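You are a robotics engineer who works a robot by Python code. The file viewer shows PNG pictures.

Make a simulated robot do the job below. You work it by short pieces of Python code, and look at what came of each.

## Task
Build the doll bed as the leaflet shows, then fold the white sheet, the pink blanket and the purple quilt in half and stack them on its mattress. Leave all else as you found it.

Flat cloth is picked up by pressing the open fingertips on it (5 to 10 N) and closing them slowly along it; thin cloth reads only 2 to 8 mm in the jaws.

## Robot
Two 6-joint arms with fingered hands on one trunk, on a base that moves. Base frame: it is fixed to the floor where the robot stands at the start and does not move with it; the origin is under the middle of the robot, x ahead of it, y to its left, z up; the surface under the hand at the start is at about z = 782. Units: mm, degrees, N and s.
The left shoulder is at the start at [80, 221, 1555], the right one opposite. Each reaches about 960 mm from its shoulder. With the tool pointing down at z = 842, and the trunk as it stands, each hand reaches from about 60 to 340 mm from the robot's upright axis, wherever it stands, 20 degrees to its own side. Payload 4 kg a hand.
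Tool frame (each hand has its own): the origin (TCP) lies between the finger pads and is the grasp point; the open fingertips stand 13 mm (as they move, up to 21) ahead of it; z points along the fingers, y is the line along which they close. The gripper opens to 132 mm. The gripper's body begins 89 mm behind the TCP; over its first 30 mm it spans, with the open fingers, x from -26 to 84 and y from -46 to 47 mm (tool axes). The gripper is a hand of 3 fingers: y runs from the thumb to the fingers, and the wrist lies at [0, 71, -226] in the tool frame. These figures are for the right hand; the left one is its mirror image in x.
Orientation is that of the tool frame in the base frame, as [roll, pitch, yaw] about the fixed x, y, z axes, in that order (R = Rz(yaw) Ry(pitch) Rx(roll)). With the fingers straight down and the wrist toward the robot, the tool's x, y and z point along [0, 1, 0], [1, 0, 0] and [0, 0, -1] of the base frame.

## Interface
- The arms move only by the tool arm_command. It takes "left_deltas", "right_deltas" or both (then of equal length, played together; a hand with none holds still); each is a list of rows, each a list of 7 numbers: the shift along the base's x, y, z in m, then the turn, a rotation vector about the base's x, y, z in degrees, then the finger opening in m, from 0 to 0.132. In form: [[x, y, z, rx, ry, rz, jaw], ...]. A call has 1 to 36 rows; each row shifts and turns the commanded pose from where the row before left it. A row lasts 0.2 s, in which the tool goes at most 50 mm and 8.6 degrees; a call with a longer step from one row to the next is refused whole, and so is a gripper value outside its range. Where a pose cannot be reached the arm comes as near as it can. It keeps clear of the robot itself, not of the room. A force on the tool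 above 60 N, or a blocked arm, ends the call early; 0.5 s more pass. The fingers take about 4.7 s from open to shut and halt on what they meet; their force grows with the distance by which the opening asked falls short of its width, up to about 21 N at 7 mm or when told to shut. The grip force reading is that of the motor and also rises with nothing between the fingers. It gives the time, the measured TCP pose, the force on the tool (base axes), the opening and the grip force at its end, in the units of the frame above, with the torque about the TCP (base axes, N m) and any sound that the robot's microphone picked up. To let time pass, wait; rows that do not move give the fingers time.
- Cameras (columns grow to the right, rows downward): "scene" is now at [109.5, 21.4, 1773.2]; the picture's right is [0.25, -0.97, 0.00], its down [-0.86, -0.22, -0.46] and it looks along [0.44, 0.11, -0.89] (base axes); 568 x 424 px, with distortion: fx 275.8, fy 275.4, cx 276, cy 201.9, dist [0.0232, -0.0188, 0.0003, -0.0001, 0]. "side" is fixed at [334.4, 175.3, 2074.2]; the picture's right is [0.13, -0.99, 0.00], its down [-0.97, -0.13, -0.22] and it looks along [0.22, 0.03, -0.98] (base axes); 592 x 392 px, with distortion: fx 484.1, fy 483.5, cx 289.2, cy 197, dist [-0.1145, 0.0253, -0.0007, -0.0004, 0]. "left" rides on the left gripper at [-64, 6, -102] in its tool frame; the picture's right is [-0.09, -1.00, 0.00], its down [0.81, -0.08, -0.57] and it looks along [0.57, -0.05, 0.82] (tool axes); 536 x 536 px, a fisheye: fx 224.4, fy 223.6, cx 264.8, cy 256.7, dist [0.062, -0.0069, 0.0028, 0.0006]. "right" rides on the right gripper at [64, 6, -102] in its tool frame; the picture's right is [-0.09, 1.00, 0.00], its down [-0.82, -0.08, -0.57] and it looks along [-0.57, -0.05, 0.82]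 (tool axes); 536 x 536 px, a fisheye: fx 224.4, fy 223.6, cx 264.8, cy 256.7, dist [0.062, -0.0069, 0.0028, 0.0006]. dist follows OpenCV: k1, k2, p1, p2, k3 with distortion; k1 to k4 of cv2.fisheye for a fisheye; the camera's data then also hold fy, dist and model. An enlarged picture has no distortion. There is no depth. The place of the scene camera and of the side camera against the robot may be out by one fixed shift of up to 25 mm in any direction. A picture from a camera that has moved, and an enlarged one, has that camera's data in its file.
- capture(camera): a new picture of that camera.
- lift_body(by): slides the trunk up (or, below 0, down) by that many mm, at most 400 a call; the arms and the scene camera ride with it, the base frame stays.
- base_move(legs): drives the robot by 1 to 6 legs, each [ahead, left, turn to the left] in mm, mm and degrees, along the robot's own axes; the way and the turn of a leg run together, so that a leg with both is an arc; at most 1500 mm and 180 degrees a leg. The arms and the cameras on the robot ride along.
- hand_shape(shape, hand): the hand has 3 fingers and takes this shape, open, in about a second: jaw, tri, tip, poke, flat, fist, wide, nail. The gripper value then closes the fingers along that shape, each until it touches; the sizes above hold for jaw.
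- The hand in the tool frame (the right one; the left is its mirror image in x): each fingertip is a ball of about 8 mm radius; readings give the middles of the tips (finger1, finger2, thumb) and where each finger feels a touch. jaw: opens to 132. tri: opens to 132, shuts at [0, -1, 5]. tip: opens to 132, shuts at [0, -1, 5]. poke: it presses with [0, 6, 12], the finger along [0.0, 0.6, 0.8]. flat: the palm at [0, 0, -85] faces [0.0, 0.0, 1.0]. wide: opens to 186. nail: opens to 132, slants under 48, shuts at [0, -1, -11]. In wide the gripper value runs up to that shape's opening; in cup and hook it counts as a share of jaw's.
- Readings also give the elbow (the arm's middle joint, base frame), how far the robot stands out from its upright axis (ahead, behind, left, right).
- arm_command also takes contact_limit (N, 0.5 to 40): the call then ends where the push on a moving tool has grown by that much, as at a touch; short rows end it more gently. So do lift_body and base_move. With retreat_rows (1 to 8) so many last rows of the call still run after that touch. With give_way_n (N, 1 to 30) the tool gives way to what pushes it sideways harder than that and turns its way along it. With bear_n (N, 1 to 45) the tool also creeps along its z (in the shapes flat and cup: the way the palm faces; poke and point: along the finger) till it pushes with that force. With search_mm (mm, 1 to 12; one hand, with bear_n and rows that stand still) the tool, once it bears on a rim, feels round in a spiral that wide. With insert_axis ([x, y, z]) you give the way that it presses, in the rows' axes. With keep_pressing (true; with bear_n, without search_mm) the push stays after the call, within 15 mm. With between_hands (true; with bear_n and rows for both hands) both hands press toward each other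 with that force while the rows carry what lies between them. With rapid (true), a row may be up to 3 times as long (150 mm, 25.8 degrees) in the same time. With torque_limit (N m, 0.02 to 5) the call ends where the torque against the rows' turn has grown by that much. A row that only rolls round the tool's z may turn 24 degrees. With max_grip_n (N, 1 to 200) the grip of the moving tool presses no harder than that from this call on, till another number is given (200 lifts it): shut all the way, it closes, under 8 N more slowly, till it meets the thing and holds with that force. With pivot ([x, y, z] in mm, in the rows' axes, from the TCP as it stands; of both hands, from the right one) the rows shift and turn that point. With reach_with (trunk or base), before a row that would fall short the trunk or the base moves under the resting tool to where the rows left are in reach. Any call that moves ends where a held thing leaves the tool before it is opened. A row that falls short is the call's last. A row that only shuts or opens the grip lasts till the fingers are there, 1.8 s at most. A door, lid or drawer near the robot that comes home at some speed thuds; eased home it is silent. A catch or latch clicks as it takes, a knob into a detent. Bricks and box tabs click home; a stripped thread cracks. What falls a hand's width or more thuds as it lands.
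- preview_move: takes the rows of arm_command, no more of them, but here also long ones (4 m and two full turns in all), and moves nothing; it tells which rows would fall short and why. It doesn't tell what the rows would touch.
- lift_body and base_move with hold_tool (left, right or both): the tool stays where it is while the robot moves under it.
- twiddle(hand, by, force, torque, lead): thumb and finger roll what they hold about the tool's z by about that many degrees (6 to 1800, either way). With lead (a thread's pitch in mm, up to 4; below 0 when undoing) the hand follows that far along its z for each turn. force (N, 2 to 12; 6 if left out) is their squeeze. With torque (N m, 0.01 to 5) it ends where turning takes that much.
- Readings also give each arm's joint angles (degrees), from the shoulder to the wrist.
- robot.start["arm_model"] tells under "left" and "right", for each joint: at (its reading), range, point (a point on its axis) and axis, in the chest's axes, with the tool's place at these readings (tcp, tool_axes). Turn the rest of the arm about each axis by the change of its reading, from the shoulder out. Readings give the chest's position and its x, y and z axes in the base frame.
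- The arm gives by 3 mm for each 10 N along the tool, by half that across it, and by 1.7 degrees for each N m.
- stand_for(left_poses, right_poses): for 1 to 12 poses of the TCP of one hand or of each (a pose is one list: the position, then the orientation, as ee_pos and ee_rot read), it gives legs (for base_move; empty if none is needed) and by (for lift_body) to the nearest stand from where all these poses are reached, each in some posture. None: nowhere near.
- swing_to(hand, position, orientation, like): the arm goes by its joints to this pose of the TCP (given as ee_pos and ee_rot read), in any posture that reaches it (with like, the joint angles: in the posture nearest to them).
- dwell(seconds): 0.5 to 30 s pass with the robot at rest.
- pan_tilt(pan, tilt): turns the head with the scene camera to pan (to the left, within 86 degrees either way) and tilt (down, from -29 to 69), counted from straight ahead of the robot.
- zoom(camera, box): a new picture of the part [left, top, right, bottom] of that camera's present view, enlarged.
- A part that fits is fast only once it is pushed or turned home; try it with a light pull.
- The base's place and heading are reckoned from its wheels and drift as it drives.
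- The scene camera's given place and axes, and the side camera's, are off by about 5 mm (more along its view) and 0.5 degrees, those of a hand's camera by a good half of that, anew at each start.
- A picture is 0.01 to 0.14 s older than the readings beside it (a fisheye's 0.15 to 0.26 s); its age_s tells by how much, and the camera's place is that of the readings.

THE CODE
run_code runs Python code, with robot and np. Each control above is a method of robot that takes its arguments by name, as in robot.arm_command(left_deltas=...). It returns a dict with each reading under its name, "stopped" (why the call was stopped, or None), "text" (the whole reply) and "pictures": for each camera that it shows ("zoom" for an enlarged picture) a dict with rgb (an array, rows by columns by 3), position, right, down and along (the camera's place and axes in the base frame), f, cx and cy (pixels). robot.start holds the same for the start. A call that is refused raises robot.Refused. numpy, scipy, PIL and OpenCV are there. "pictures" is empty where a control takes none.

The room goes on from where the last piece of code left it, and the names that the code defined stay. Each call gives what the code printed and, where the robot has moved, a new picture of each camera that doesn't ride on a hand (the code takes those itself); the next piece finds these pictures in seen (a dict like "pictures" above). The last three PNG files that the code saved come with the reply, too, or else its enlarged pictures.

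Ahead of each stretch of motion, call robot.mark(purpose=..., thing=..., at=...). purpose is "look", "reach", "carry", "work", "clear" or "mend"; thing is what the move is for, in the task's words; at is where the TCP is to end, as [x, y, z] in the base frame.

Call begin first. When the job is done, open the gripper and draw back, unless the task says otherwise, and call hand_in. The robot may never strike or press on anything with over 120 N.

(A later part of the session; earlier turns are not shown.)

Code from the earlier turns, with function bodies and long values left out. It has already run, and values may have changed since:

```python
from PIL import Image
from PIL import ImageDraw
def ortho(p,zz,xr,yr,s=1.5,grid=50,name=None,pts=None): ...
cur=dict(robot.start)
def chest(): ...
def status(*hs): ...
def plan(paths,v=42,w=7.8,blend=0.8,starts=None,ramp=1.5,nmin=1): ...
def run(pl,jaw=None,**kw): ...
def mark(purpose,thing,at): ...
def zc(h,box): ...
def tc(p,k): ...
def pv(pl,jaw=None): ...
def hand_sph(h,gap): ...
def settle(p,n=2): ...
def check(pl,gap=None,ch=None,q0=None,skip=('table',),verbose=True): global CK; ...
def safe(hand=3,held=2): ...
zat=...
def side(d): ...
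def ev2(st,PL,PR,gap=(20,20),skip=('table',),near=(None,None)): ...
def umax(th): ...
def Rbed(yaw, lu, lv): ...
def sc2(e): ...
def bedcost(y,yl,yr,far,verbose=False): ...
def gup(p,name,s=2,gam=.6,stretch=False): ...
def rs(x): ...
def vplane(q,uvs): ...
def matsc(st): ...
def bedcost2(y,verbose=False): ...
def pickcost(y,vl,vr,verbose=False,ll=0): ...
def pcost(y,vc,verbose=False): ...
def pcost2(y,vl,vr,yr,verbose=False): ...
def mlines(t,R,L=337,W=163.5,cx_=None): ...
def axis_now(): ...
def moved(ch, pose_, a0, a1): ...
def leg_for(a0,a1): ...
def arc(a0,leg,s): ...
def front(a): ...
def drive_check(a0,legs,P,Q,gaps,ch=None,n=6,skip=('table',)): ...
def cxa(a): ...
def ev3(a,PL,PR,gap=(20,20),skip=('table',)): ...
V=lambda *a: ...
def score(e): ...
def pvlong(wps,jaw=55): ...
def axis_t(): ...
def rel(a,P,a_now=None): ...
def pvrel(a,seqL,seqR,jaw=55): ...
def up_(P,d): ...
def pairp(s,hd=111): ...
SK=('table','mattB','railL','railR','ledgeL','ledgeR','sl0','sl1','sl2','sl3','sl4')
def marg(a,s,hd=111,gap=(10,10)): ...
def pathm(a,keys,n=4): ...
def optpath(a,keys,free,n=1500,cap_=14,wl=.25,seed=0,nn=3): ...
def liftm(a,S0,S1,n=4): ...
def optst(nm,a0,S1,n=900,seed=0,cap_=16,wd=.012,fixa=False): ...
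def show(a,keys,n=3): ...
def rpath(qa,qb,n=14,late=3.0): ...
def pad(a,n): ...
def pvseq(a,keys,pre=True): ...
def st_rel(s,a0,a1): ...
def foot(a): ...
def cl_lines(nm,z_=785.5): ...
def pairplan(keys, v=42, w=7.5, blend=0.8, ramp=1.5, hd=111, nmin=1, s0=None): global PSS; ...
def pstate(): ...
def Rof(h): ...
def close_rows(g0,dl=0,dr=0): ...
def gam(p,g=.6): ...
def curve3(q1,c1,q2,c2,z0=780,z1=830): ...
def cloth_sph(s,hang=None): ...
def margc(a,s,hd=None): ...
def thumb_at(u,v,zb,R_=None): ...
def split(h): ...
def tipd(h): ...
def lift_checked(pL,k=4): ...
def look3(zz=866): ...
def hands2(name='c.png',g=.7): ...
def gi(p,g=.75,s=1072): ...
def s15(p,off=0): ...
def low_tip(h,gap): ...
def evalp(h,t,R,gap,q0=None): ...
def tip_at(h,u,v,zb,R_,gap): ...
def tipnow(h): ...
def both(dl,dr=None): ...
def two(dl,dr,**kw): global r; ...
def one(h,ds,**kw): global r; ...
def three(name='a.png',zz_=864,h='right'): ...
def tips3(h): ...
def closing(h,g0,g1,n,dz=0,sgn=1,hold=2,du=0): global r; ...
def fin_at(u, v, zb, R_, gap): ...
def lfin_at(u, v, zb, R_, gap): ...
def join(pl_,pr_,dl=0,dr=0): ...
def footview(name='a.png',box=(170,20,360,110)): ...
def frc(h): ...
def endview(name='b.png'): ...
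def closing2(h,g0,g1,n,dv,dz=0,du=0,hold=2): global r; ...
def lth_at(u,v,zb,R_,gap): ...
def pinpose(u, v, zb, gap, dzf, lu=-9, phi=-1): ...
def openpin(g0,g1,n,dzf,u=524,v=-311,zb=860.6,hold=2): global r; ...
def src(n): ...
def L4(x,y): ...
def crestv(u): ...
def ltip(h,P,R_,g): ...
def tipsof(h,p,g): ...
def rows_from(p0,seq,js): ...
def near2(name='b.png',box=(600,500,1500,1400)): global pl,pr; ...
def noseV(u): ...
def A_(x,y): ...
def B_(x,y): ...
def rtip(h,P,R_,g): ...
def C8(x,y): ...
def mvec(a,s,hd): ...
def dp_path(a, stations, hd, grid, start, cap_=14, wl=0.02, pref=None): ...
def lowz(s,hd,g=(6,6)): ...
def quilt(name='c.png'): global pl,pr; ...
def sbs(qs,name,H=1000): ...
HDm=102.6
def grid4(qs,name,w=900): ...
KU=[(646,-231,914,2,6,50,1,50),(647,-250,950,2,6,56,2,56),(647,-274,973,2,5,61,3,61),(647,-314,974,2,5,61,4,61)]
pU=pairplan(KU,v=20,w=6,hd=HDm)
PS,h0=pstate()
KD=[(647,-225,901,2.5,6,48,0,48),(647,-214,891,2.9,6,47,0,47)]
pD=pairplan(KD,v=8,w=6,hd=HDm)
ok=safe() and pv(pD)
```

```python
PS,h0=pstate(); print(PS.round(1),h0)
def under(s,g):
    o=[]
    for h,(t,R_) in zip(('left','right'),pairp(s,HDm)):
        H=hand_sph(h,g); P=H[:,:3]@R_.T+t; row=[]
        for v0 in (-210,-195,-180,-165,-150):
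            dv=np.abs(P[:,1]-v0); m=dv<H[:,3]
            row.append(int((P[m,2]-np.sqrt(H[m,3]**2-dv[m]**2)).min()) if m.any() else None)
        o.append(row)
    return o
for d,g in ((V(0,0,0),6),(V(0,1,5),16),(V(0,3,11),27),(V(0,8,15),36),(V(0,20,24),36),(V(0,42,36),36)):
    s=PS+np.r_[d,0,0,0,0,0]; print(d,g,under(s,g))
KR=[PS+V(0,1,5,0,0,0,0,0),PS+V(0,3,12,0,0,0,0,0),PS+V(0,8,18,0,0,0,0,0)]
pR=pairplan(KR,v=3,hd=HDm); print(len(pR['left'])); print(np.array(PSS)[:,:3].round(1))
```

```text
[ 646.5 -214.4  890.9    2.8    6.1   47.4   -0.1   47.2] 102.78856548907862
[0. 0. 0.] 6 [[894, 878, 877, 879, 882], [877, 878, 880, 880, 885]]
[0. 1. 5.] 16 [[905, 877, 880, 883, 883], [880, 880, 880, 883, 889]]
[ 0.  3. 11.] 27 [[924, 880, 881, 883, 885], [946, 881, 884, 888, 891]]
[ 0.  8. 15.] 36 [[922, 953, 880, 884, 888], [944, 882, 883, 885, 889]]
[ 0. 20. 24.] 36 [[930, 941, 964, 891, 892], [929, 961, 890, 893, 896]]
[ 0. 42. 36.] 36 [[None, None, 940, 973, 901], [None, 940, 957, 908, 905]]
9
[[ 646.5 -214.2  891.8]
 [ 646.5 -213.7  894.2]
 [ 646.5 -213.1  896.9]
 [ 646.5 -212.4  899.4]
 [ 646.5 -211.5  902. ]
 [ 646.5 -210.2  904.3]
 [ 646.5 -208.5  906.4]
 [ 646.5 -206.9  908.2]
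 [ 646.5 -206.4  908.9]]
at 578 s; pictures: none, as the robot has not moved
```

```python
KR2=[PS+V(0,42,38,0,0,3,0,0)]
pR=pairplan(KR,v=3,hd=HDm); pR2=pairplan(KR2,v=9,hd=HDm,s0=KR[-1])
pA={h:pR[h]+pR2[h] for h in pR}; check(pA,36,skip=SK); ok=safe() and pv(pA,{'left':36,'right':36}); print(ok,len(pA['left']))
if ok:
    mark('clear','purple quilt',KR2[0][:3])
    r=run(pR,jaw={'left':36,'right':36}); status('left','right'); print(tipd('left'),tipd('right'))
    if min(cur['left_finger_gap'],cur['right_finger_gap'])>22 and not r['stopped']:
        r=run(settle(pR2,3)); status('left','right')
    zz,zs=three('a.png',868); pl,pr=hands2('b.png')
```

```text
left 15 rows; joint margin (41, 13, 1) arm (41.7, 'shelf13', 14) hand (22.5, 'pillowB17', 0) held (999,) dq 2 q end [ -5.  15.  64.  98. -56.  73.]
right 15 rows; joint margin (12, 13, 4) arm (109.7, 'shelf13', 13) hand (30.3, 'kNL0', 0) held (999,) dq 1 q end [ -34.    5.   97.   -7. -103.   98.]
  arm to arm (55, 0, 43, 20)
True 15
["left joints allow a turn about the tool's z of: [280.0, -50.0]", "right joints allow a turn about the tool's z of: [70.0, -20.0]", 'stops so far: 1']
t 580.5 stopped None
left [ 747.7 -195.1  913.9] yaw 93.1 zax [ 0.134 -0.724 -0.677] F [-0.3  0.4 -1.3] gap 36.0 grip 0.0 q [ -9.  19.  58.  97. -52.  71.]
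right [ 543.8 -205.5  914.1] yaw -87.2 zax [ 0.033 -0.732 -0.681] F [ 1.2 -0.8 -0.6] gap 35.6 grip 0.0 q [ -30.    4.   96.   -7. -100.   94.]
([[-12.1, 26.3, 6.4], [12.3, 26.6, 4.2], [0.6, -27.1, 4.3]], array([54.9, 55. ])) ([[12.3, 26.2, 5.4], [-12.8, 26.5, 5.4], [0.8, -27.4, 3.7]], array([54.8, 55.6]))
["left joints allow a turn about the tool's z of: [280.0, -50.0]", "right joints allow a turn about the tool's z of: [70.0, -20.0]", 'stops so far: 1']
t 582.9 stopped None
left [ 747.8 -161.4  934.7] yaw 93.1 zax [ 0.146 -0.76  -0.633] F [-0.1  0.5 -1.4] gap 36.0 grip 0.0 q [ -5.  14.  66.  98. -55.  74.]
right [ 544.3 -171.2  934.6] yaw -87.2 zax [ 0.033 -0.732 -0.681] F [ 1.1 -0.9  0.3] gap 35.6 grip 0.2 q [ -34.    5.   98.   -7. -104.   98.]
at 583 s; pictures: scene, side, a.png, b.png
```

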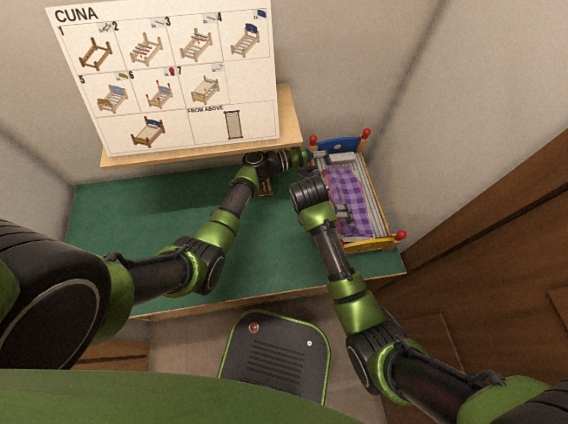

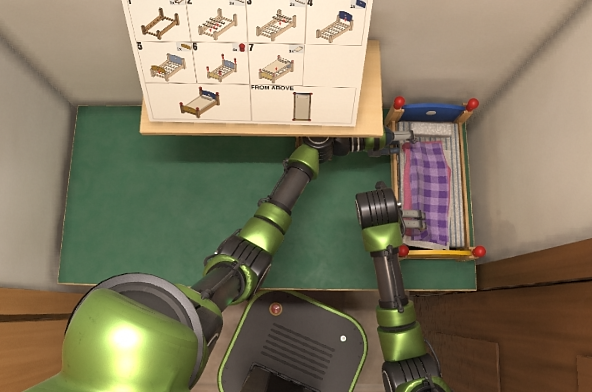

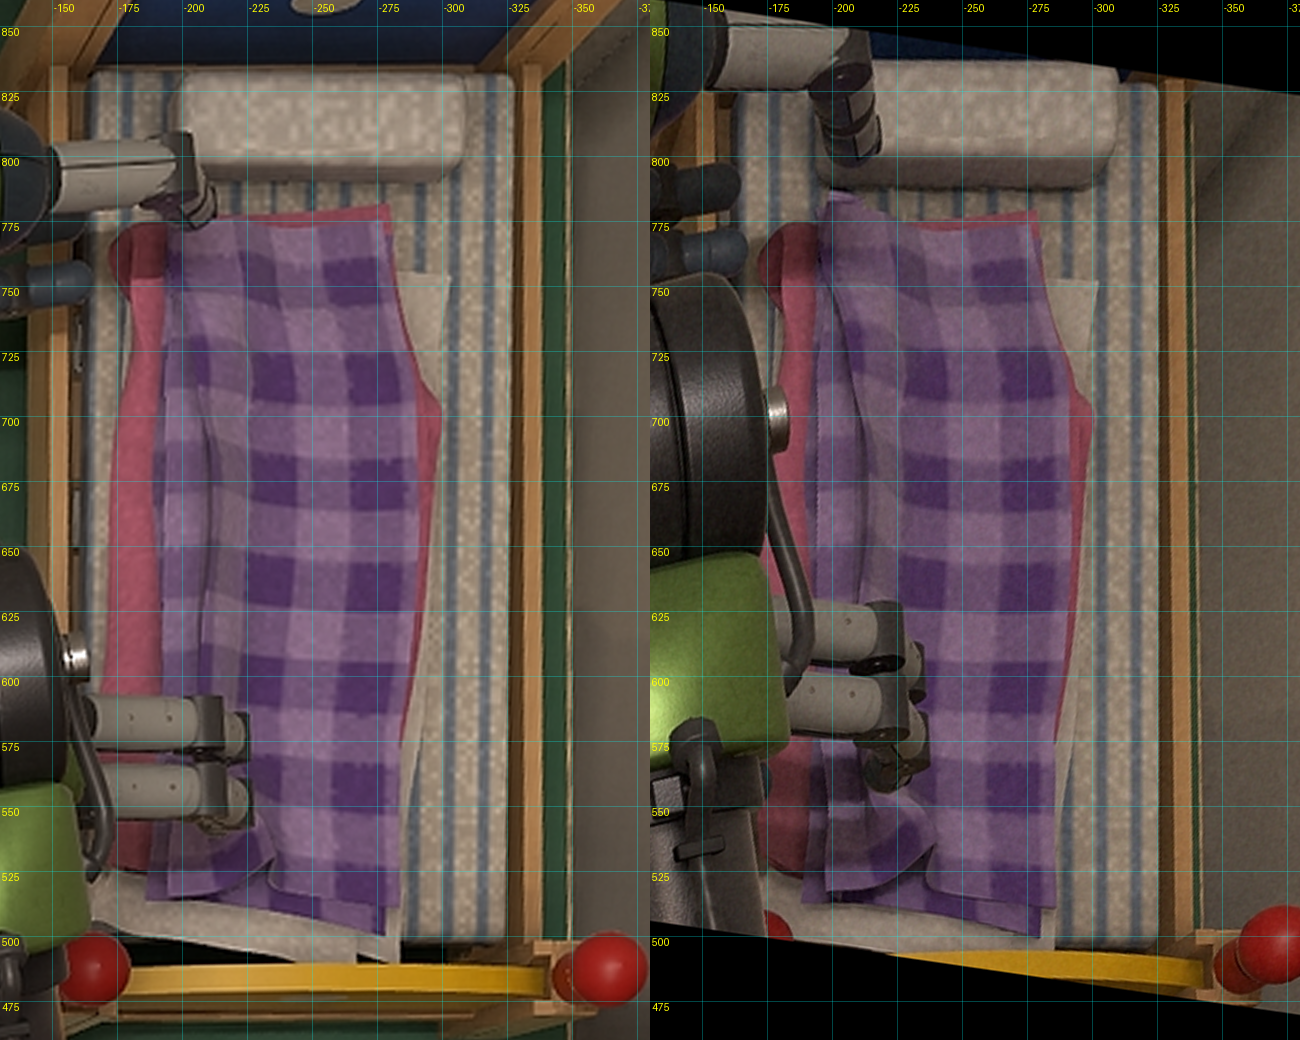

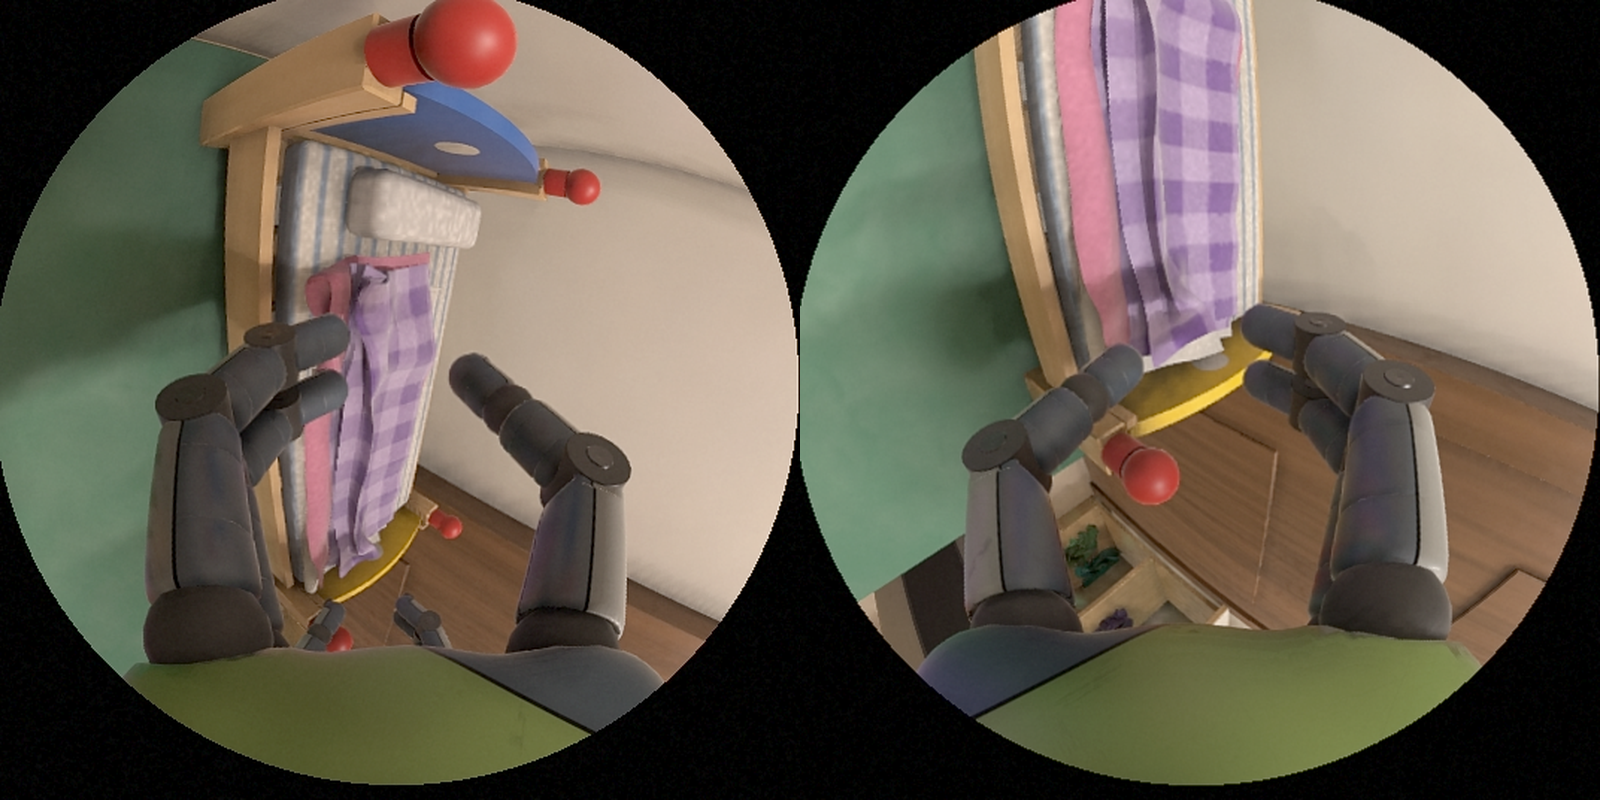

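```python
z1=zc('left',[195,160,305,270]); z2=zc('right',[180,120,310,250]); z3=zc('right',[170,0,310,140]); z4=zc('left',[195,290,295,390])
grid4([z1,z2,z3,z4],'c.png')
a=zat('side',V(545,-225,875),26); b=zat('scene',V(545,-225,875),18)
c=zat('side',V(735,-225,875),26); d=zat('scene',V(735,-225,875),18)
grid4([a,b,c,d],'b.png')
```

```text
[((536, 536, 3), (900, 900)), ((536, 536, 3), (900, 900)), ((536, 536, 3), (900, 900)), ((536, 536, 3), (900, 900))]
[((393, 592, 3), (900, 597)), ((421, 568, 3), (900, 667)), ((393, 592, 3), (900, 597)), ((421, 568, 3), (900, 667))]
at 583 s; pictures: c.png, b.png
```

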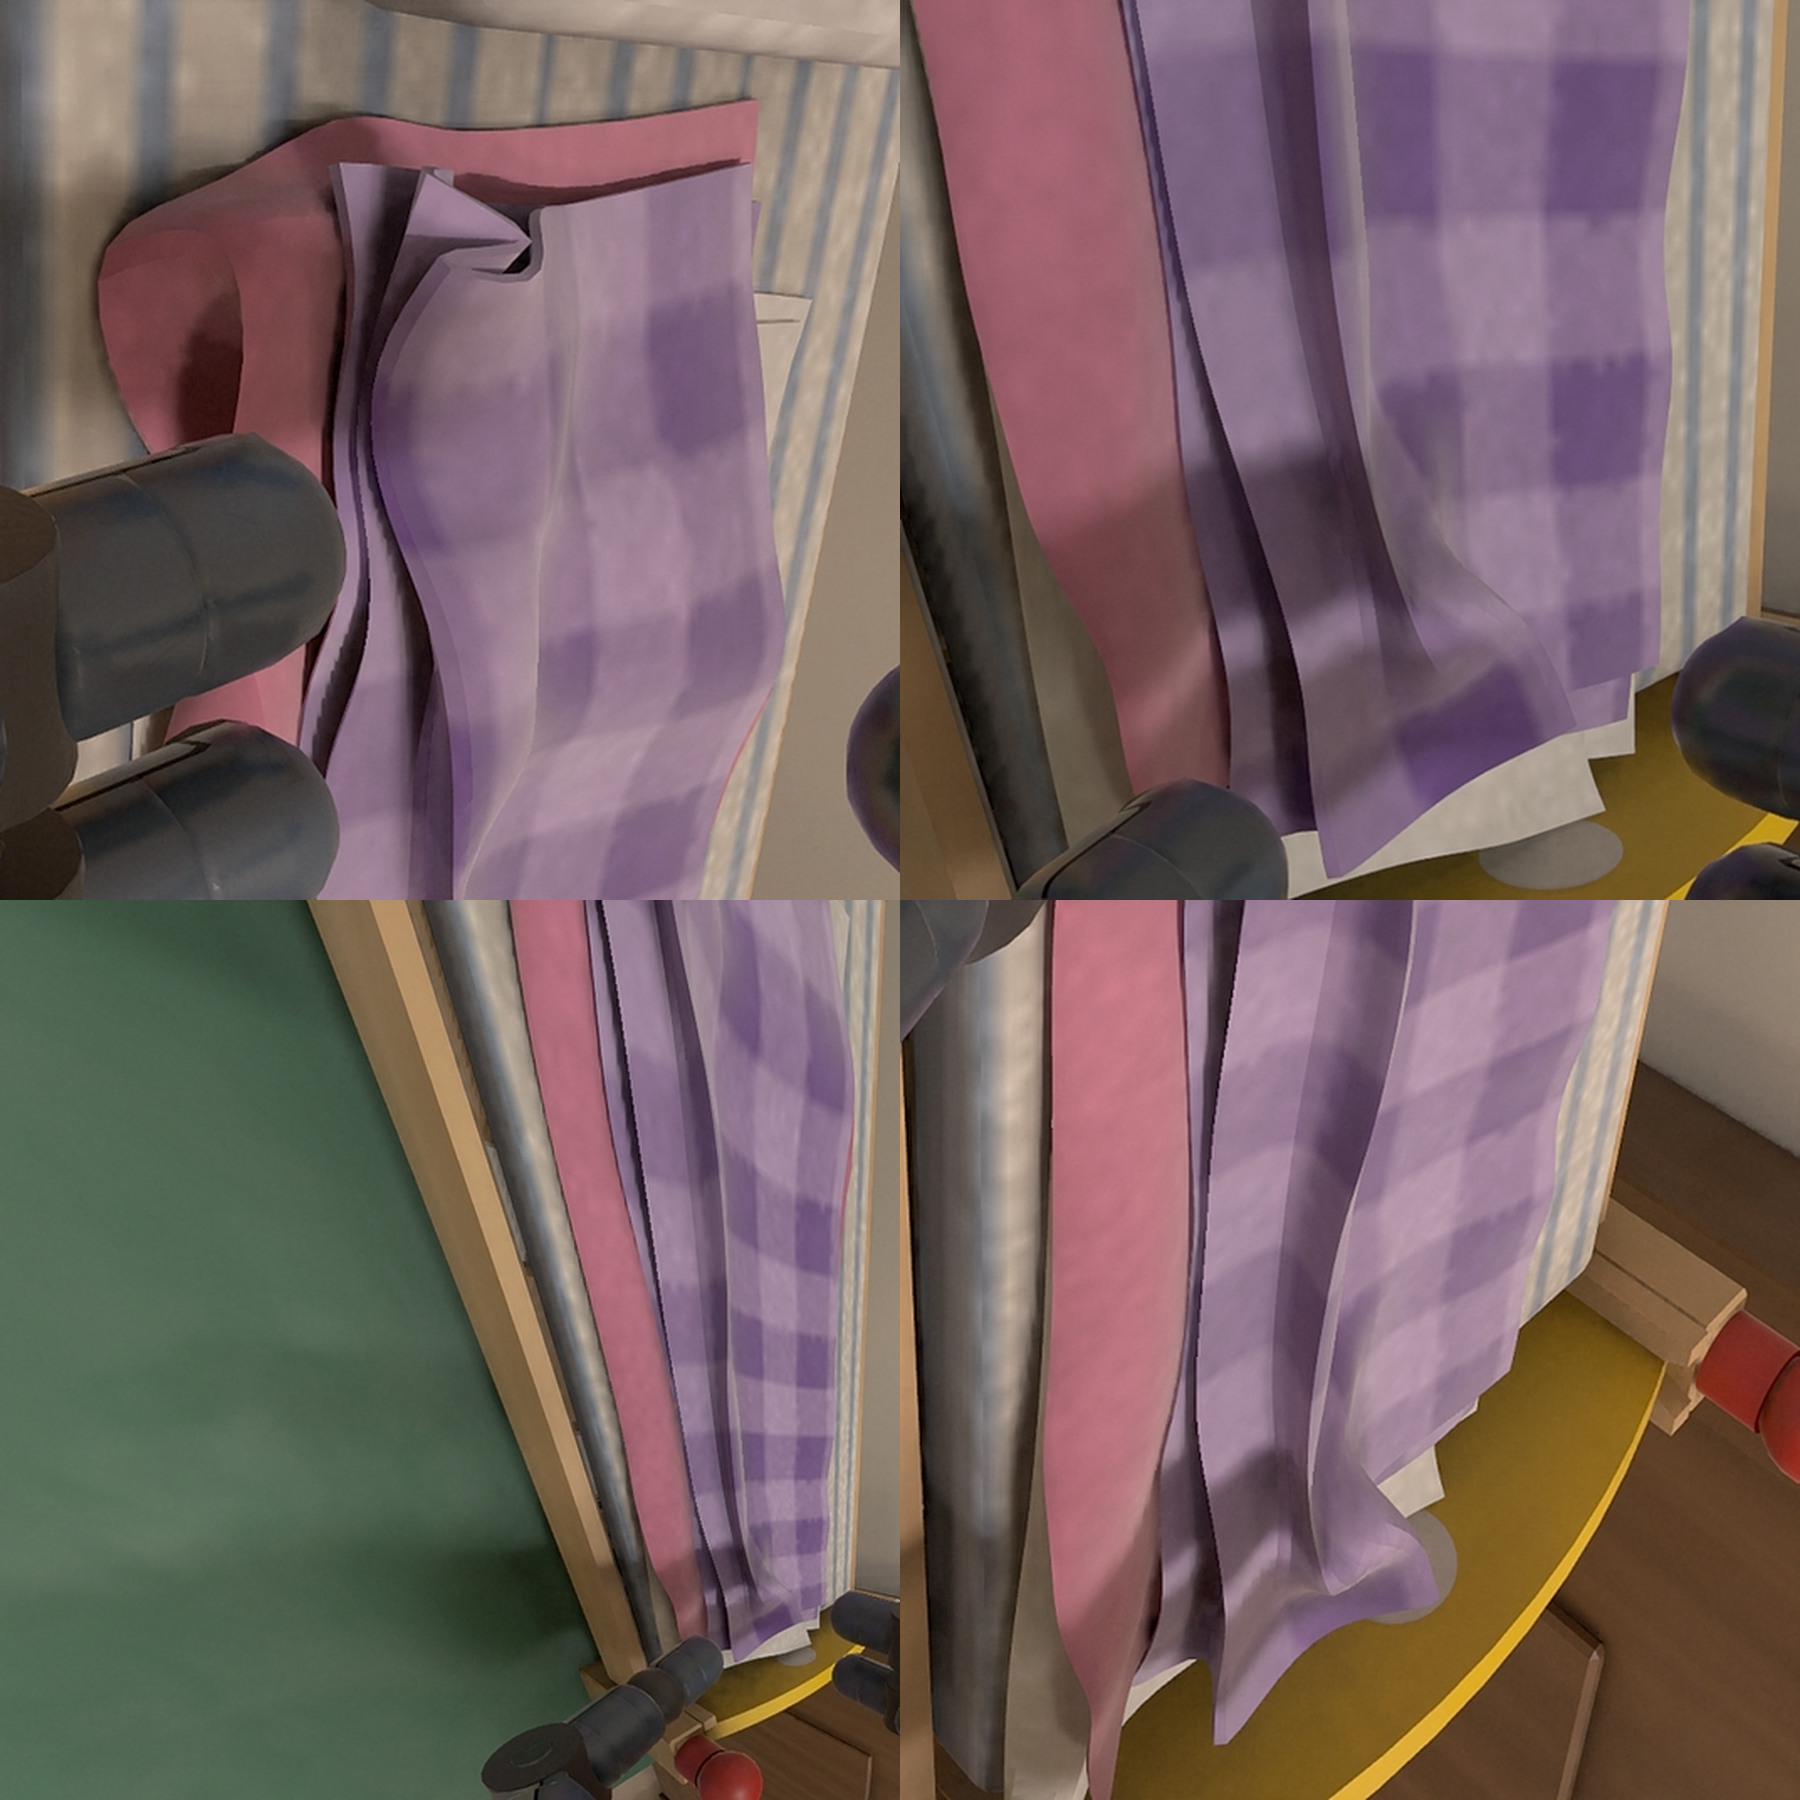

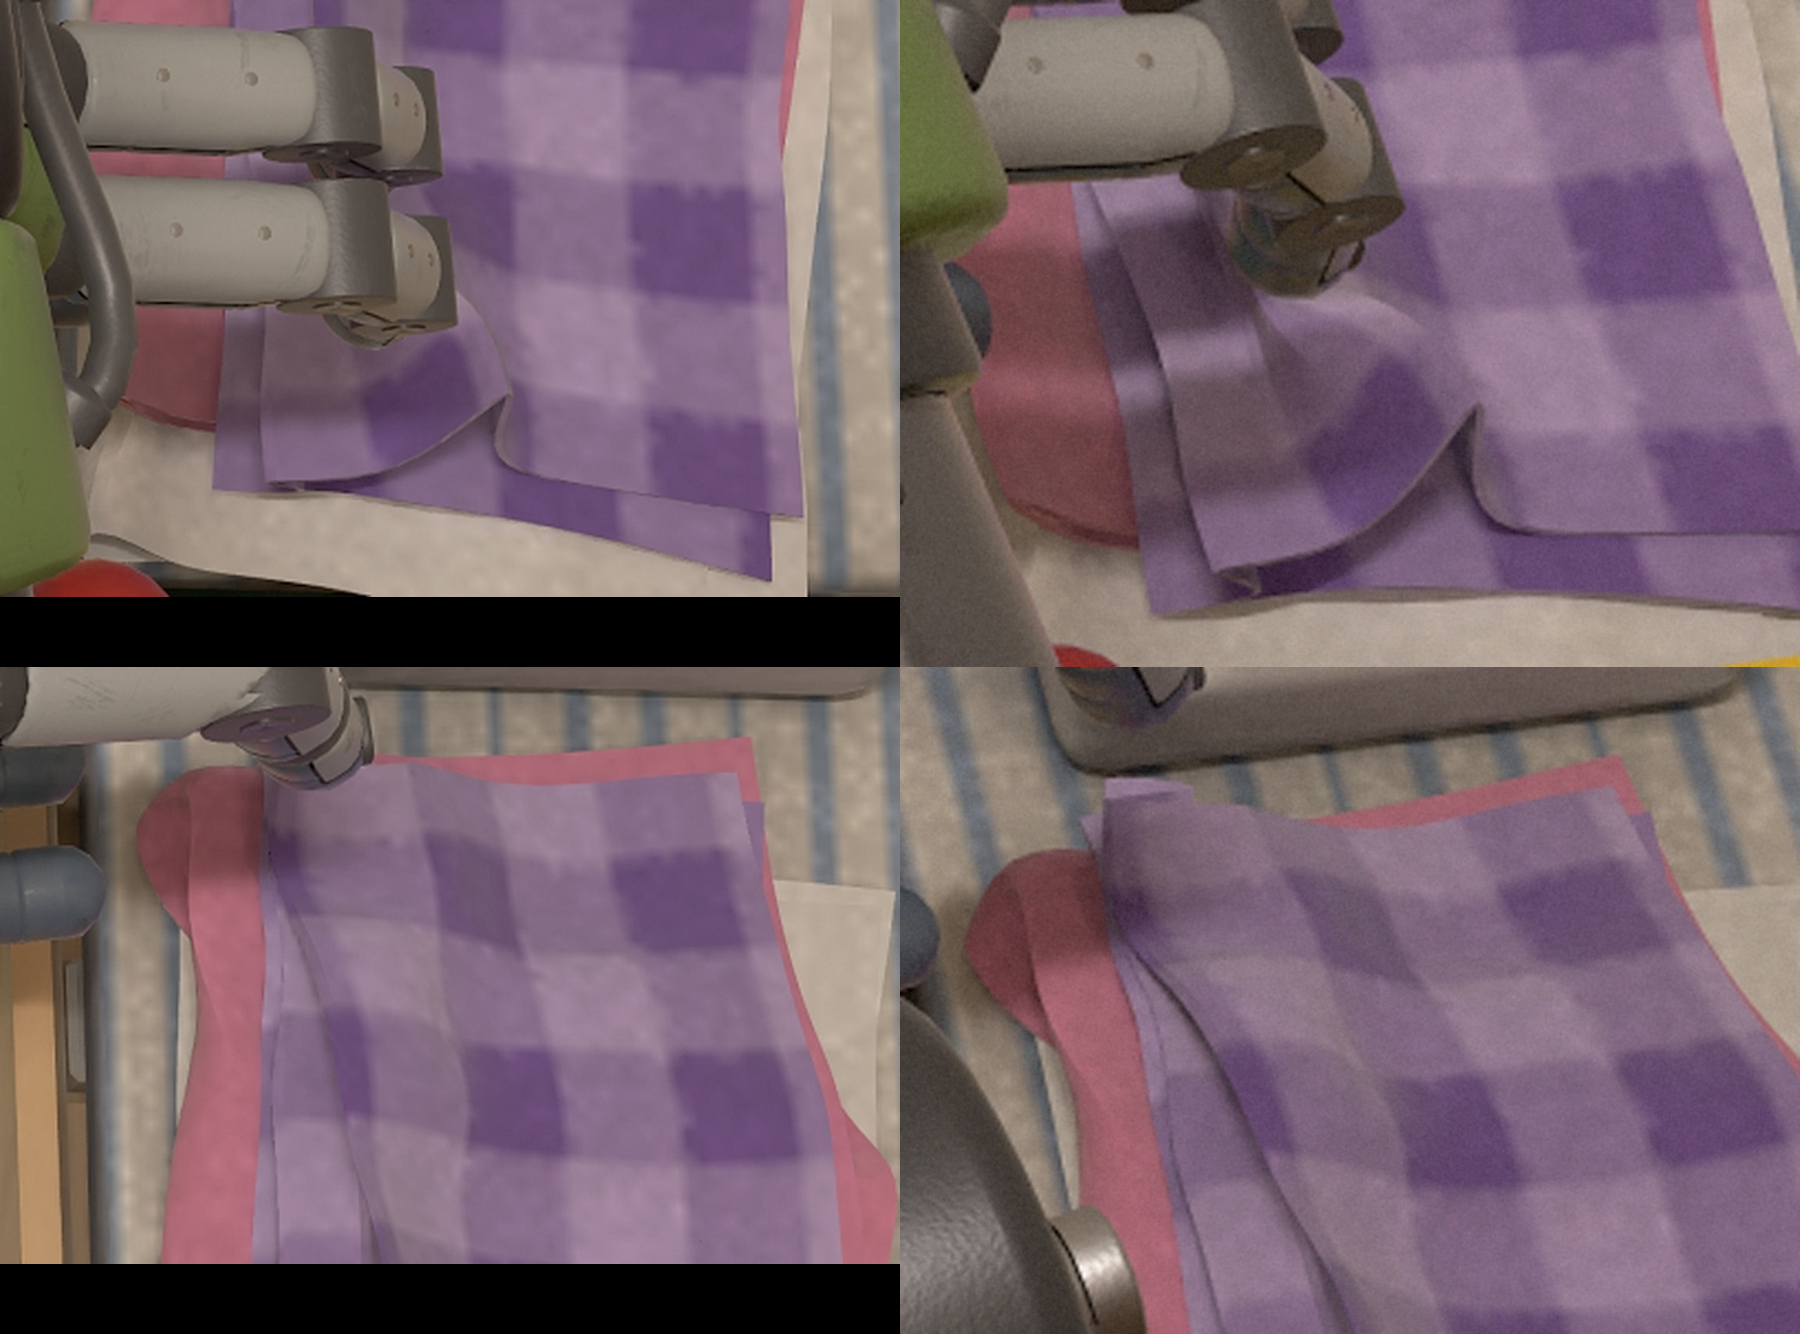

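```python
import linecache
ks=sorted([k for k in linecache.cache if k.startswith('code')],key=lambda k:int(k[4:]))
zz=zat('side',V(645,-235,868),66); oS=ortho(tc(zz,'S'),868,(480,800),(-335,-155),s=4.5,grid=0)
zs=zat('scene',V(645,-235,868),48); oC=ortho(tc(zs,'C'),868,(480,800),(-335,-155),s=4.5,grid=0)
def gridon(o,ur,vr,s,step=20):
    o=o.copy(); d=ImageDraw.Draw(o)
    for v_ in range(int(np.ceil(vr[0]/step))*step,vr[1],step):
        x=(vr[1]-v_)*s; d.line([x,0,x,12],fill=(0,255,255)); d.text((x+2,12),str(v_),fill=(255,255,0))
        for u_ in range(int(np.ceil(ur[0]/step))*step,ur[1],step):
            y=(ur[1]-u_)*s; d.line([x-3,y,x+3,y],fill=(0,255,255)); d.line([x,y-3,x,y+3],fill=(0,255,255))
    for u_ in range(int(np.ceil(ur[0]/step))*step,ur[1],step): d.text((2,(ur[1]-u_)*s-5),str(u_),fill=(255,255,0))
    return o
def two_ortho(name='a.png',z_=868,g=.75):
    zz=zat('side',V(645,-240,z_),72); zs=zat('scene',V(645,-240,z_),50); W=None
    for i,(q,k) in enumerate(((zz,'S'),(zs,'C'))):
        o=ortho(tc(q,k),z_,(480,800),(-335,-150),s=4.5,grid=0); o=Image.fromarray((255*(np.array(o)/255.)**g).astype(np.uint8)); o=gridon(o,(480,800),(-335,-150),4.5)
        if W is None: W=Image.new('RGB',(o.width*2,o.height))
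        W.paste(o,(i*o.width,0))
    W.save(name); return zz,zs
Q0=two_ortho('a.png')
```

```text
at 583 s; pictures: a.png
```

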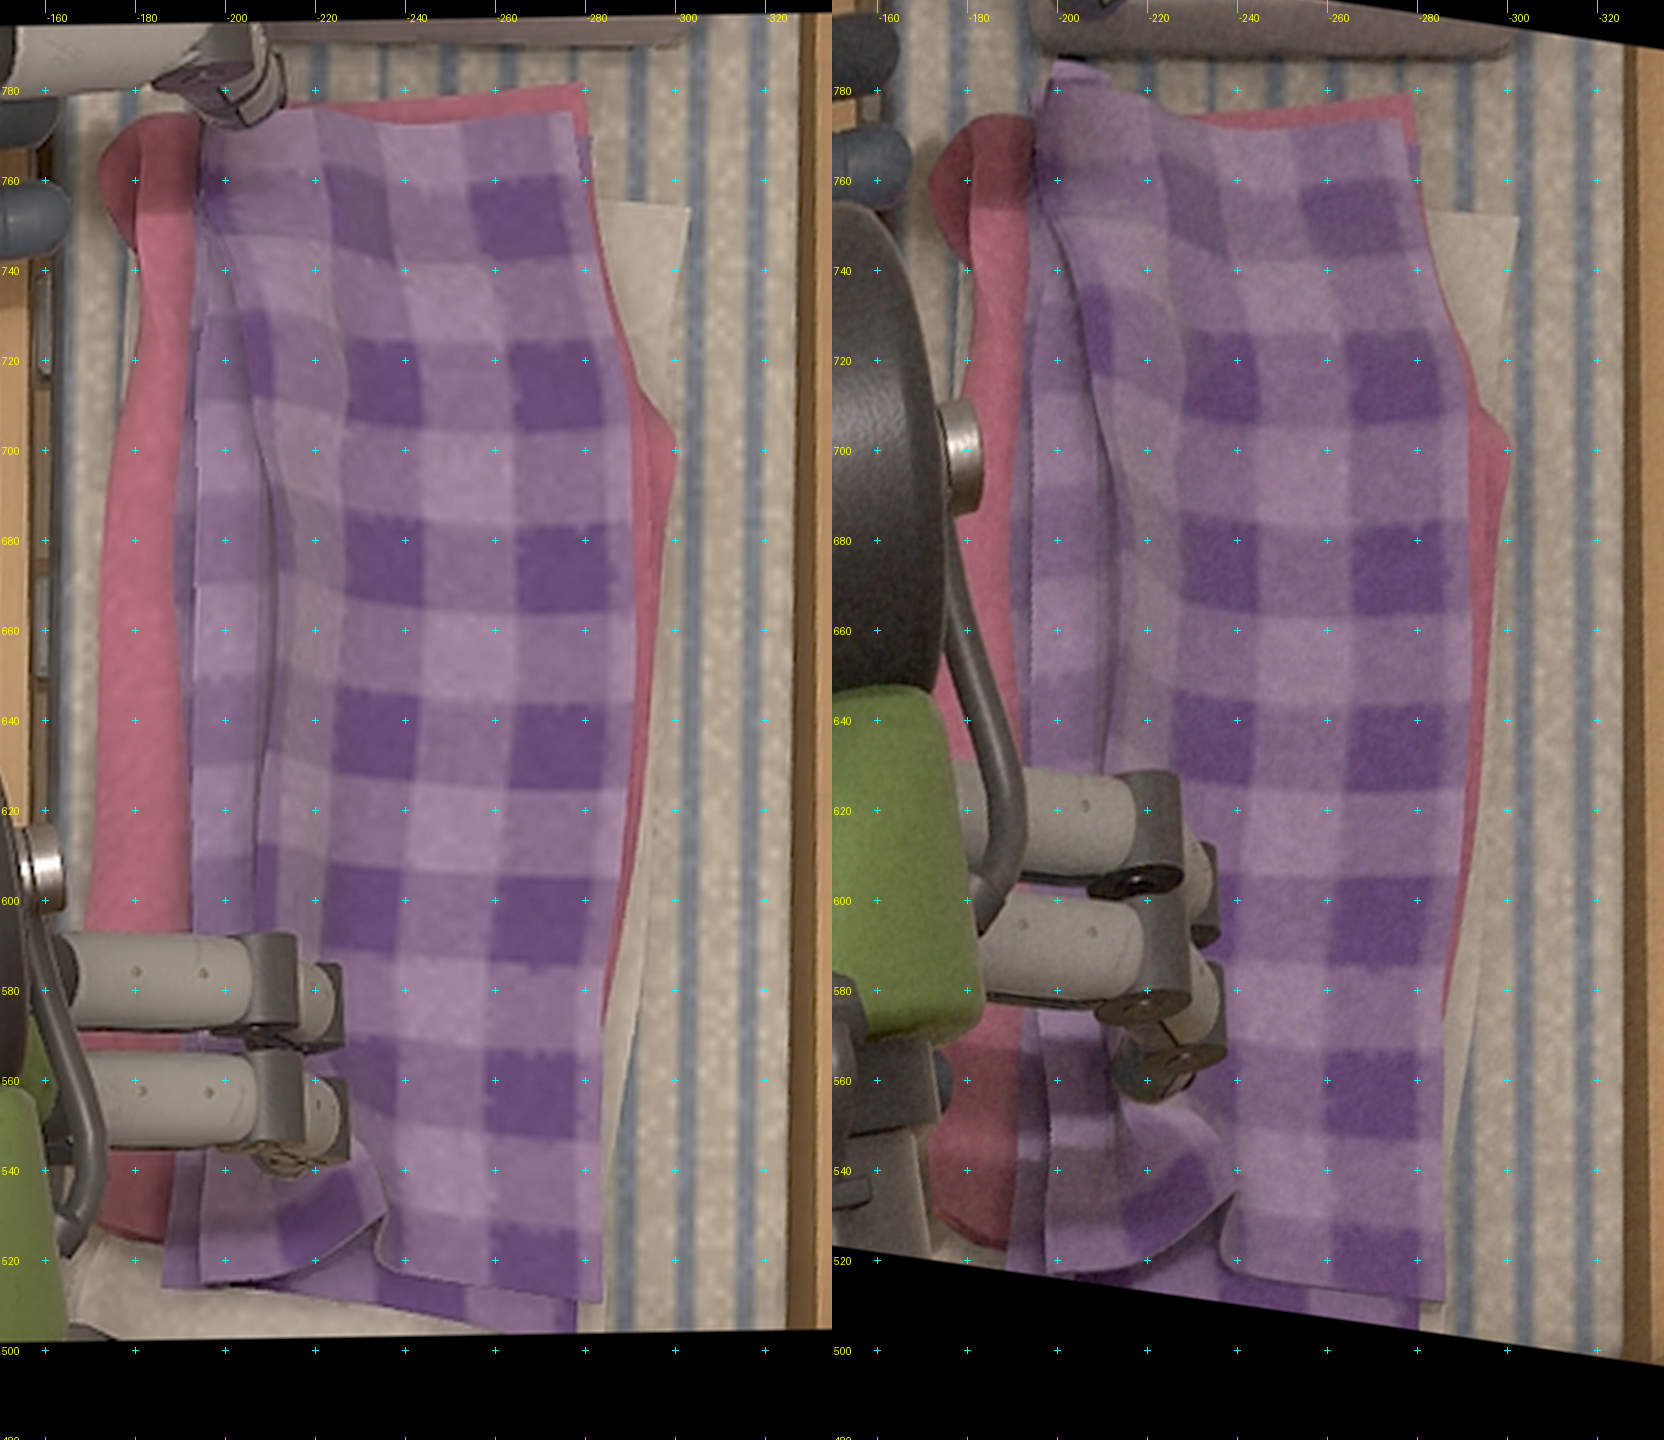

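```python
ch=chest(); AN=[*axis_t(),float(ch[0][2])]; print(np.round(AN,1))
def under1(h,p,g,vs):
    t,R_=p; H=hand_sph(h,g); P=H[:,:3]@R_.T+t; row=[]
    for v0 in vs:
        dv=np.abs(P[:,1]-v0); m=dv<H[:,3]
        row.append(int((P[m,2]-np.sqrt(H[m,3]**2-dv[m]**2)).min()) if m.any() else None)
    return row
vs=(-245,-230,-215,-200,-185)
for g in (36,60):
  for lv in (10,18,26,34):
    for luL,luR in ((2,2),(6,4),(12,6)):
        RL_=Rbed(90,luL,lv); RR_=Rbed(-90,luR,lv); o=[]
        for dv in (0,-22):
            TL=tip_at('left',738,-260+dv,865,RL_,g); TR=tip_at('right',555,-260+dv,865,RR_,g)
            e=ev3(AN,TL,TR,(g,g),SK); o.append(e and (e[0][:6],e[1][:6],e[2]))
            if dv==0: ul=under1('left',TL,g,vs); ur=under1('right',TR,g,vs)
        print(g,lv,luL,luR,o[0],'|',o[1] and (o[1][0][0],o[1][0][2],o[1][0][4],o[1][1][0],o[1][1][4],o[1][2]),ul)
```

```text
[ 143.4   95.   -22.2 1474.7]
36 10 2 2 None | None [878, 895, 1011, 1022, 1035]
36 10 6 4 ((16, 2, 15, 'shelf10', 31, 'pillowB17'), (10, 4, 52, 'rdoor13', 31, 'kNR21'), 41) | None [877, 894, 1010, 1021, 1034]
36 10 12 6 ((31, 2, 32, 'shelf10', 31, 'pillowB17'), (11, 4, 47, 'rdoor13', 30, 'kNR21'), 31) | None [877, 892, 1007, 1019, 1031]
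36 18 2 2 ((19, 2, -11, 'shelf10', 30, 'pillowB19'), (12, 4, 83, 'rdoor13', 35, 'kNR20'), 47) | None [875, 890, 906, 990, 1008]
36 18 6 4 ((30, 2, 5, 'shelf11', 31, 'pillowB17'), (13, 4, 79, 'rdoor13', 34, 'kNR20'), 41) | None [874, 889, 905, 989, 1007]
36 18 12 6 ((39, 2, 18, 'shelf11', 31, 'pillowB17'), (14, 4, 74, 'rdoor13', 33, 'kNR20'), 31) | (28, 31, 31, 13, 30, 31) [874, 887, 904, 989, 1005]
36 26 2 2 ((27, 2, -1, 'shelf10', 30, 'pillowB20'), (15, 4, 112, 'rdoor13', 39, 'kNR20'), 47) | None [873, 885, 898, 955, 979]
36 26 6 4 ((35, 2, 4, 'shelf11', 31, 'pillowB17'), (16, 4, 109, 'rdoor13', 38, 'kNR20'), 41) | (22, 8, 31, 15, 31, 41) [872, 884, 897, 955, 979]
36 26 12 6 ((42, 2, 20, 'shelf11', 31, 'pillowB17'), (17, 4, 105, 'rdoor13', 36, 'kNR20'), 31) | (33, 25, 31, 17, 30, 31) [872, 883, 896, 954, 978]
36 34 2 2 ((27, 2, 14, 'shelf10', 28, 'pillowB20'), (17, 4, 134, 'kNL10', 44, 'kNR19'), 47) | None [871, 879, 886, 898, 948]
36 34 6 4 ((35, 2, 21, 'shelf11', 31, 'pillowB20'), (19, 4, 134, 'kNL10', 43, 'kNR20'), 41) | (23, 18, 31, 18, 34, 41) [870, 879, 886, 898, 948]
36 34 12 6 ((42, 2, 35, 'shelf11', 31, 'pillowB17'), (20, 4, 134, 'kNL11', 42, 'kNR20'), 31) | (34, 33, 31, 20, 32, 31) [870, 879, 886, 898, 948]
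60 10 2 2 None | None [882, 902, 1021, 1036, 1047]
60 10 6 4 None | None [881, 902, 1020, 1035, 1046]
60 10 12 6 ((24, 2, 37, 'shelf10', 31, 'pillowB17'), (11, 4, 38, 'rdoor13', 30, 'kNR20'), 31) | None [880, 901, 1018, 1032, 1044]
60 18 2 2 None | None [877, 894, 988, 1010, 1023]
60 18 6 4 ((25, 2, 7, 'shelf10', 31, 'pillowB17'), (12, 4, 69, 'rdoor13', 31, 'kNR20'), 41) | None [877, 894, 987, 1009, 1023]
60 18 12 6 ((35, 2, 23, 'shelf11', 31, 'pillowB17'), (13, 4, 64, 'rdoor13', 30, 'kNR20'), 31) | (22, 34, 31, 13, 30, 31) [877, 892, 986, 1007, 1021]
60 26 2 2 ((23, 2, -7, 'shelf10', 30, 'pillowB19'), (14, 4, 103, 'rdoor13', 36, 'kNR20'), 47) | None [874, 889, 906, 980, 999]
60 26 6 4 ((32, 2, 4, 'shelf11', 31, 'pillowB17'), (15, 4, 99, 'rdoor13', 34, 'kNR20'), 41) | (15, 5, 31, 14, 33, 41) [874, 888, 905, 979, 998]
60 26 12 6 ((40, 2, 18, 'shelf11', 31, 'pillowB17'), (16, 4, 95, 'rdoor13', 33, 'kNR20'), 31) | (31, 26, 31, 16, 32, 31) [874, 887, 904, 978, 996]
60 34 2 2 ((26, 2, 8, 'shelf10', 29, 'pillowB20'), (16, 4, 134, 'rdoor13', 38, 'kNR19'), 47) | None [872, 885, 898, 952, 971]
60 34 6 4 ((34, 2, 15, 'shelf11', 31, 'pillowB17'), (17, 4, 131, 'rdoor13', 37, 'kNR19'), 41) | (21, 14, 31, 17, 36, 41) [872, 884, 896, 952, 971]
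60 34 12 6 ((41, 2, 29, 'shelf11', 31, 'pillowB17'), (19, 4, 128, 'rdoor13', 36, 'kNR19'), 31) | (33, 29, 31, 19, 35, 31) [871, 882, 895, 951, 970]
at 583 s; pictures: none, as the robot has not moved
```

```python
gS=50; RLs=Rbed(90,12,32); RRs=Rbed(-90,6,32)
PLc=V(738,-260,868.5); PRc=V(556,-260,868.5)
TLs=lfin_at(*PLc,RLs,gS); TRs=tip_at('right',*PRc,RRs,gS)
print(tipsof('left',TLs,gS),tipsof('right',TRs,gS)); print(tips3('left'),tips3('right'))
wl=[lfin_at(738,-222,915,Rbed(91,10,40),44),lfin_at(738,-256,892,Rbed(90,12,33),gS),TLs]
wr=[tip_at('right',551,-224,915,Rbed(-89,4,39),44),tip_at('right',556,-256,892,Rbed(-90,6,33),gS),TRs]
PA=plan({'left':wl,'right':wr},v=20,w=5,ramp=2); check(PA,gS,skip=SK); print(safe(10),pv(PA,{'left':gS,'right':gS}))
for i in range(len(PA['left'])): print(under1('left',PA['left'][i],gS,(-260,-245,-230,-215,-200,-185,-170)),under1('right',PA['right'][i],gS,(-260,-245,-230,-215,-200,-185,-170)))
print(under1('left',TLs,gS,vs))
```

```text
[[738.1, -260.3, 868.1], [761.6, -257.6, 872.3], [749.6, -314.8, 906.3]] [[568.0, -315.6, 904.1], [544.1, -316.9, 902.0], [555.9, -259.3, 868.7]]
[[759.8, -147.9, 903.2], [735.4, -149.3, 902.7], [748.8, -181.9, 944.8]] [[557.6, -192.4, 942.1], [532.6, -193.7, 942.4], [544.3, -155.2, 904.0]]
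left 10 rows; joint margin (41, 0, 1) arm (-7.1, 'shelf13', 5) hand (19.5, 'pillowB17', 8) held (999,) dq 5 q end [-21.  32.  43.  82. -36.  77.]
right 10 rows; joint margin (11, 3, 4) arm (109.4, 'shelf13', 0) hand (35.0, 'kNL26', 1) held (999,) dq 4 q end [-10.   4.  96.   9. -97.  76.]
  arm to arm (42, 7, 43, 20)
False True
[None, None, None, None, None, 952, 980] [None, None, None, None, 948, 971, 990]
[None, None, None, None, 953, 982, 905] [None, None, None, 949, 972, 990, 902]
[None, None, 955, 965, 987, 906, 908] [None, None, 951, 983, 1002, 905, 910]
[None, 954, 977, 1003, 908, 912, 916] [958, 955, 987, 1012, 909, 916, 924]
[955, 988, 1011, 910, 915, 922, 929] [965, 991, 1010, 911, 918, 926, 937]
[985, 1008, 906, 912, 920, 928, 941] [998, 1005, 906, 915, 922, 934, 986]
[998, 897, 904, 914, 923, 938, 988] [996, 897, 905, 915, 927, 980, 992]
[886, 891, 897, 907, 922, 977, 1000] [885, 890, 897, 907, 922, 976, 1001]
[873, 879, 890, 900, 918, 973, 994] [872, 879, 890, 900, 958, 974, None]
[868, 875, 886, 897, 955, 974, 990] [868, 876, 888, 899, 954, 973, None]
[875, 886, 897, 955, 974]
at 583 s; pictures: scene, side
```

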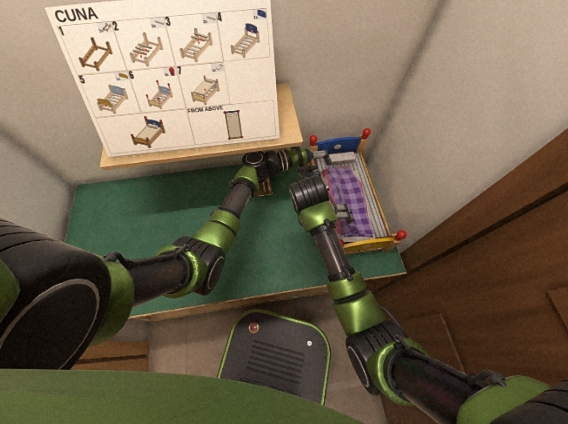

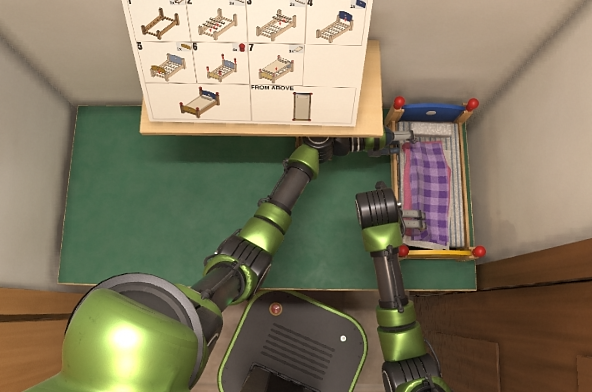

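```python
gS=52; RLs=Rbed(90,13,35); RRs=Rbed(-90,6,34)
PLc=V(738,-260,868.5); PRc=V(554,-260,868.5)
TLs=lfin_at(*PLc,RLs,gS); TRs=tip_at('right',*PRc,RRs,gS)
wl=[lfin_at(736,-232,907,Rbed(91,12,49),46),lfin_at(737,-257,890,Rbed(90,13,42),gS),TLs]
wr=[tip_at('right',550,-230,910,Rbed(-89,4,43),46),tip_at('right',554,-257,890,Rbed(-90,6,37),gS),TRs]
PA=plan({'left':wl,'right':wr},v=18,w=4,ramp=2); check(PA,gS,skip=SK); print(safe(10),pv(PA,{'left':gS,'right':gS}))
for i in range(len(PA['left'])):
    e=ev3(AN,PA['left'][i],PA['right'][i],(gS,gS),SK)
    print(under1('left',PA['left'][i],gS,(-260,-245,-230,-215,-200,-185,-170)),under1('right',PA['right'][i],gS,(-260,-245,-230,-215,-200,-185,-170)),e[0][2:6],e[2])
```

```text
left 11 rows; joint margin (41, 0, 1) arm (23.5, 'shelf13', 7) hand (19.6, 'pillowB17', 10) held (999,) dq 4 q end [-21.  30.  44.  88. -36.  71.]
right 11 rows; joint margin (12, 0, 4) arm (109.3, 'shelf13', 0) hand (34.8, 'kNL26', 2) held (999,) dq 3 q end [-11.   3.  97.   7. -97.  76.]
  arm to arm (41, 7, 43, 20)
True True
[None, None, None, None, None, 952, 980] [None, None, None, None, 948, 971, 988] (41, 'shelf13', 53, 'pillowB17') 54
[None, None, None, None, 952, 975, 996] [None, None, None, 949, 967, 985, 901] (39, 'shelf13', 44, 'pillowB17') 52
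[None, None, None, 955, 983, 903, 902] [None, None, 950, 972, 988, 903, 905] (37, 'shelf13', 35, 'pillowB17') 50
[None, 960, 959, 984, 903, 904, 906] [None, 951, 974, 992, 904, 907, 911] (35, 'shelf13', 32, 'pillowB17') 48
[958, 967, 986, 903, 905, 908, 913] [952, 976, 1001, 906, 909, 913, 920] (33, 'shelf13', 33, 'pillowB17') 46
[968, 987, 903, 905, 909, 913, 922] [976, 1001, 906, 909, 913, 920, 931] (30, 'shelf13', 32, 'pillowB17') 44
[984, 898, 901, 905, 910, 920, 953] [996, 903, 905, 909, 916, 927, 977] (27, 'shelf13', 29, 'pillowB17') 42
[894, 894, 897, 903, 914, 947, 970] [993, 895, 901, 909, 921, 972, 981] (24, 'shelf13', 25, 'pillowB17') 41
[880, 885, 891, 899, 912, 961, 978] [882, 887, 894, 903, 917, 968, 988] (25, 'shelf13', 21, 'pillowB17') 41
[871, 877, 887, 895, 910, 960, 981] [872, 878, 888, 897, 955, 965, 1019] (26, 'shelf11', 20, 'pillowB17') 42
[868, 875, 885, 894, 910, 960, 985] [868, 875, 887, 896, 952, 964, None] (25, 'shelf11', 20, 'pillowB17') 42
at 583 s; pictures: scene, side
```

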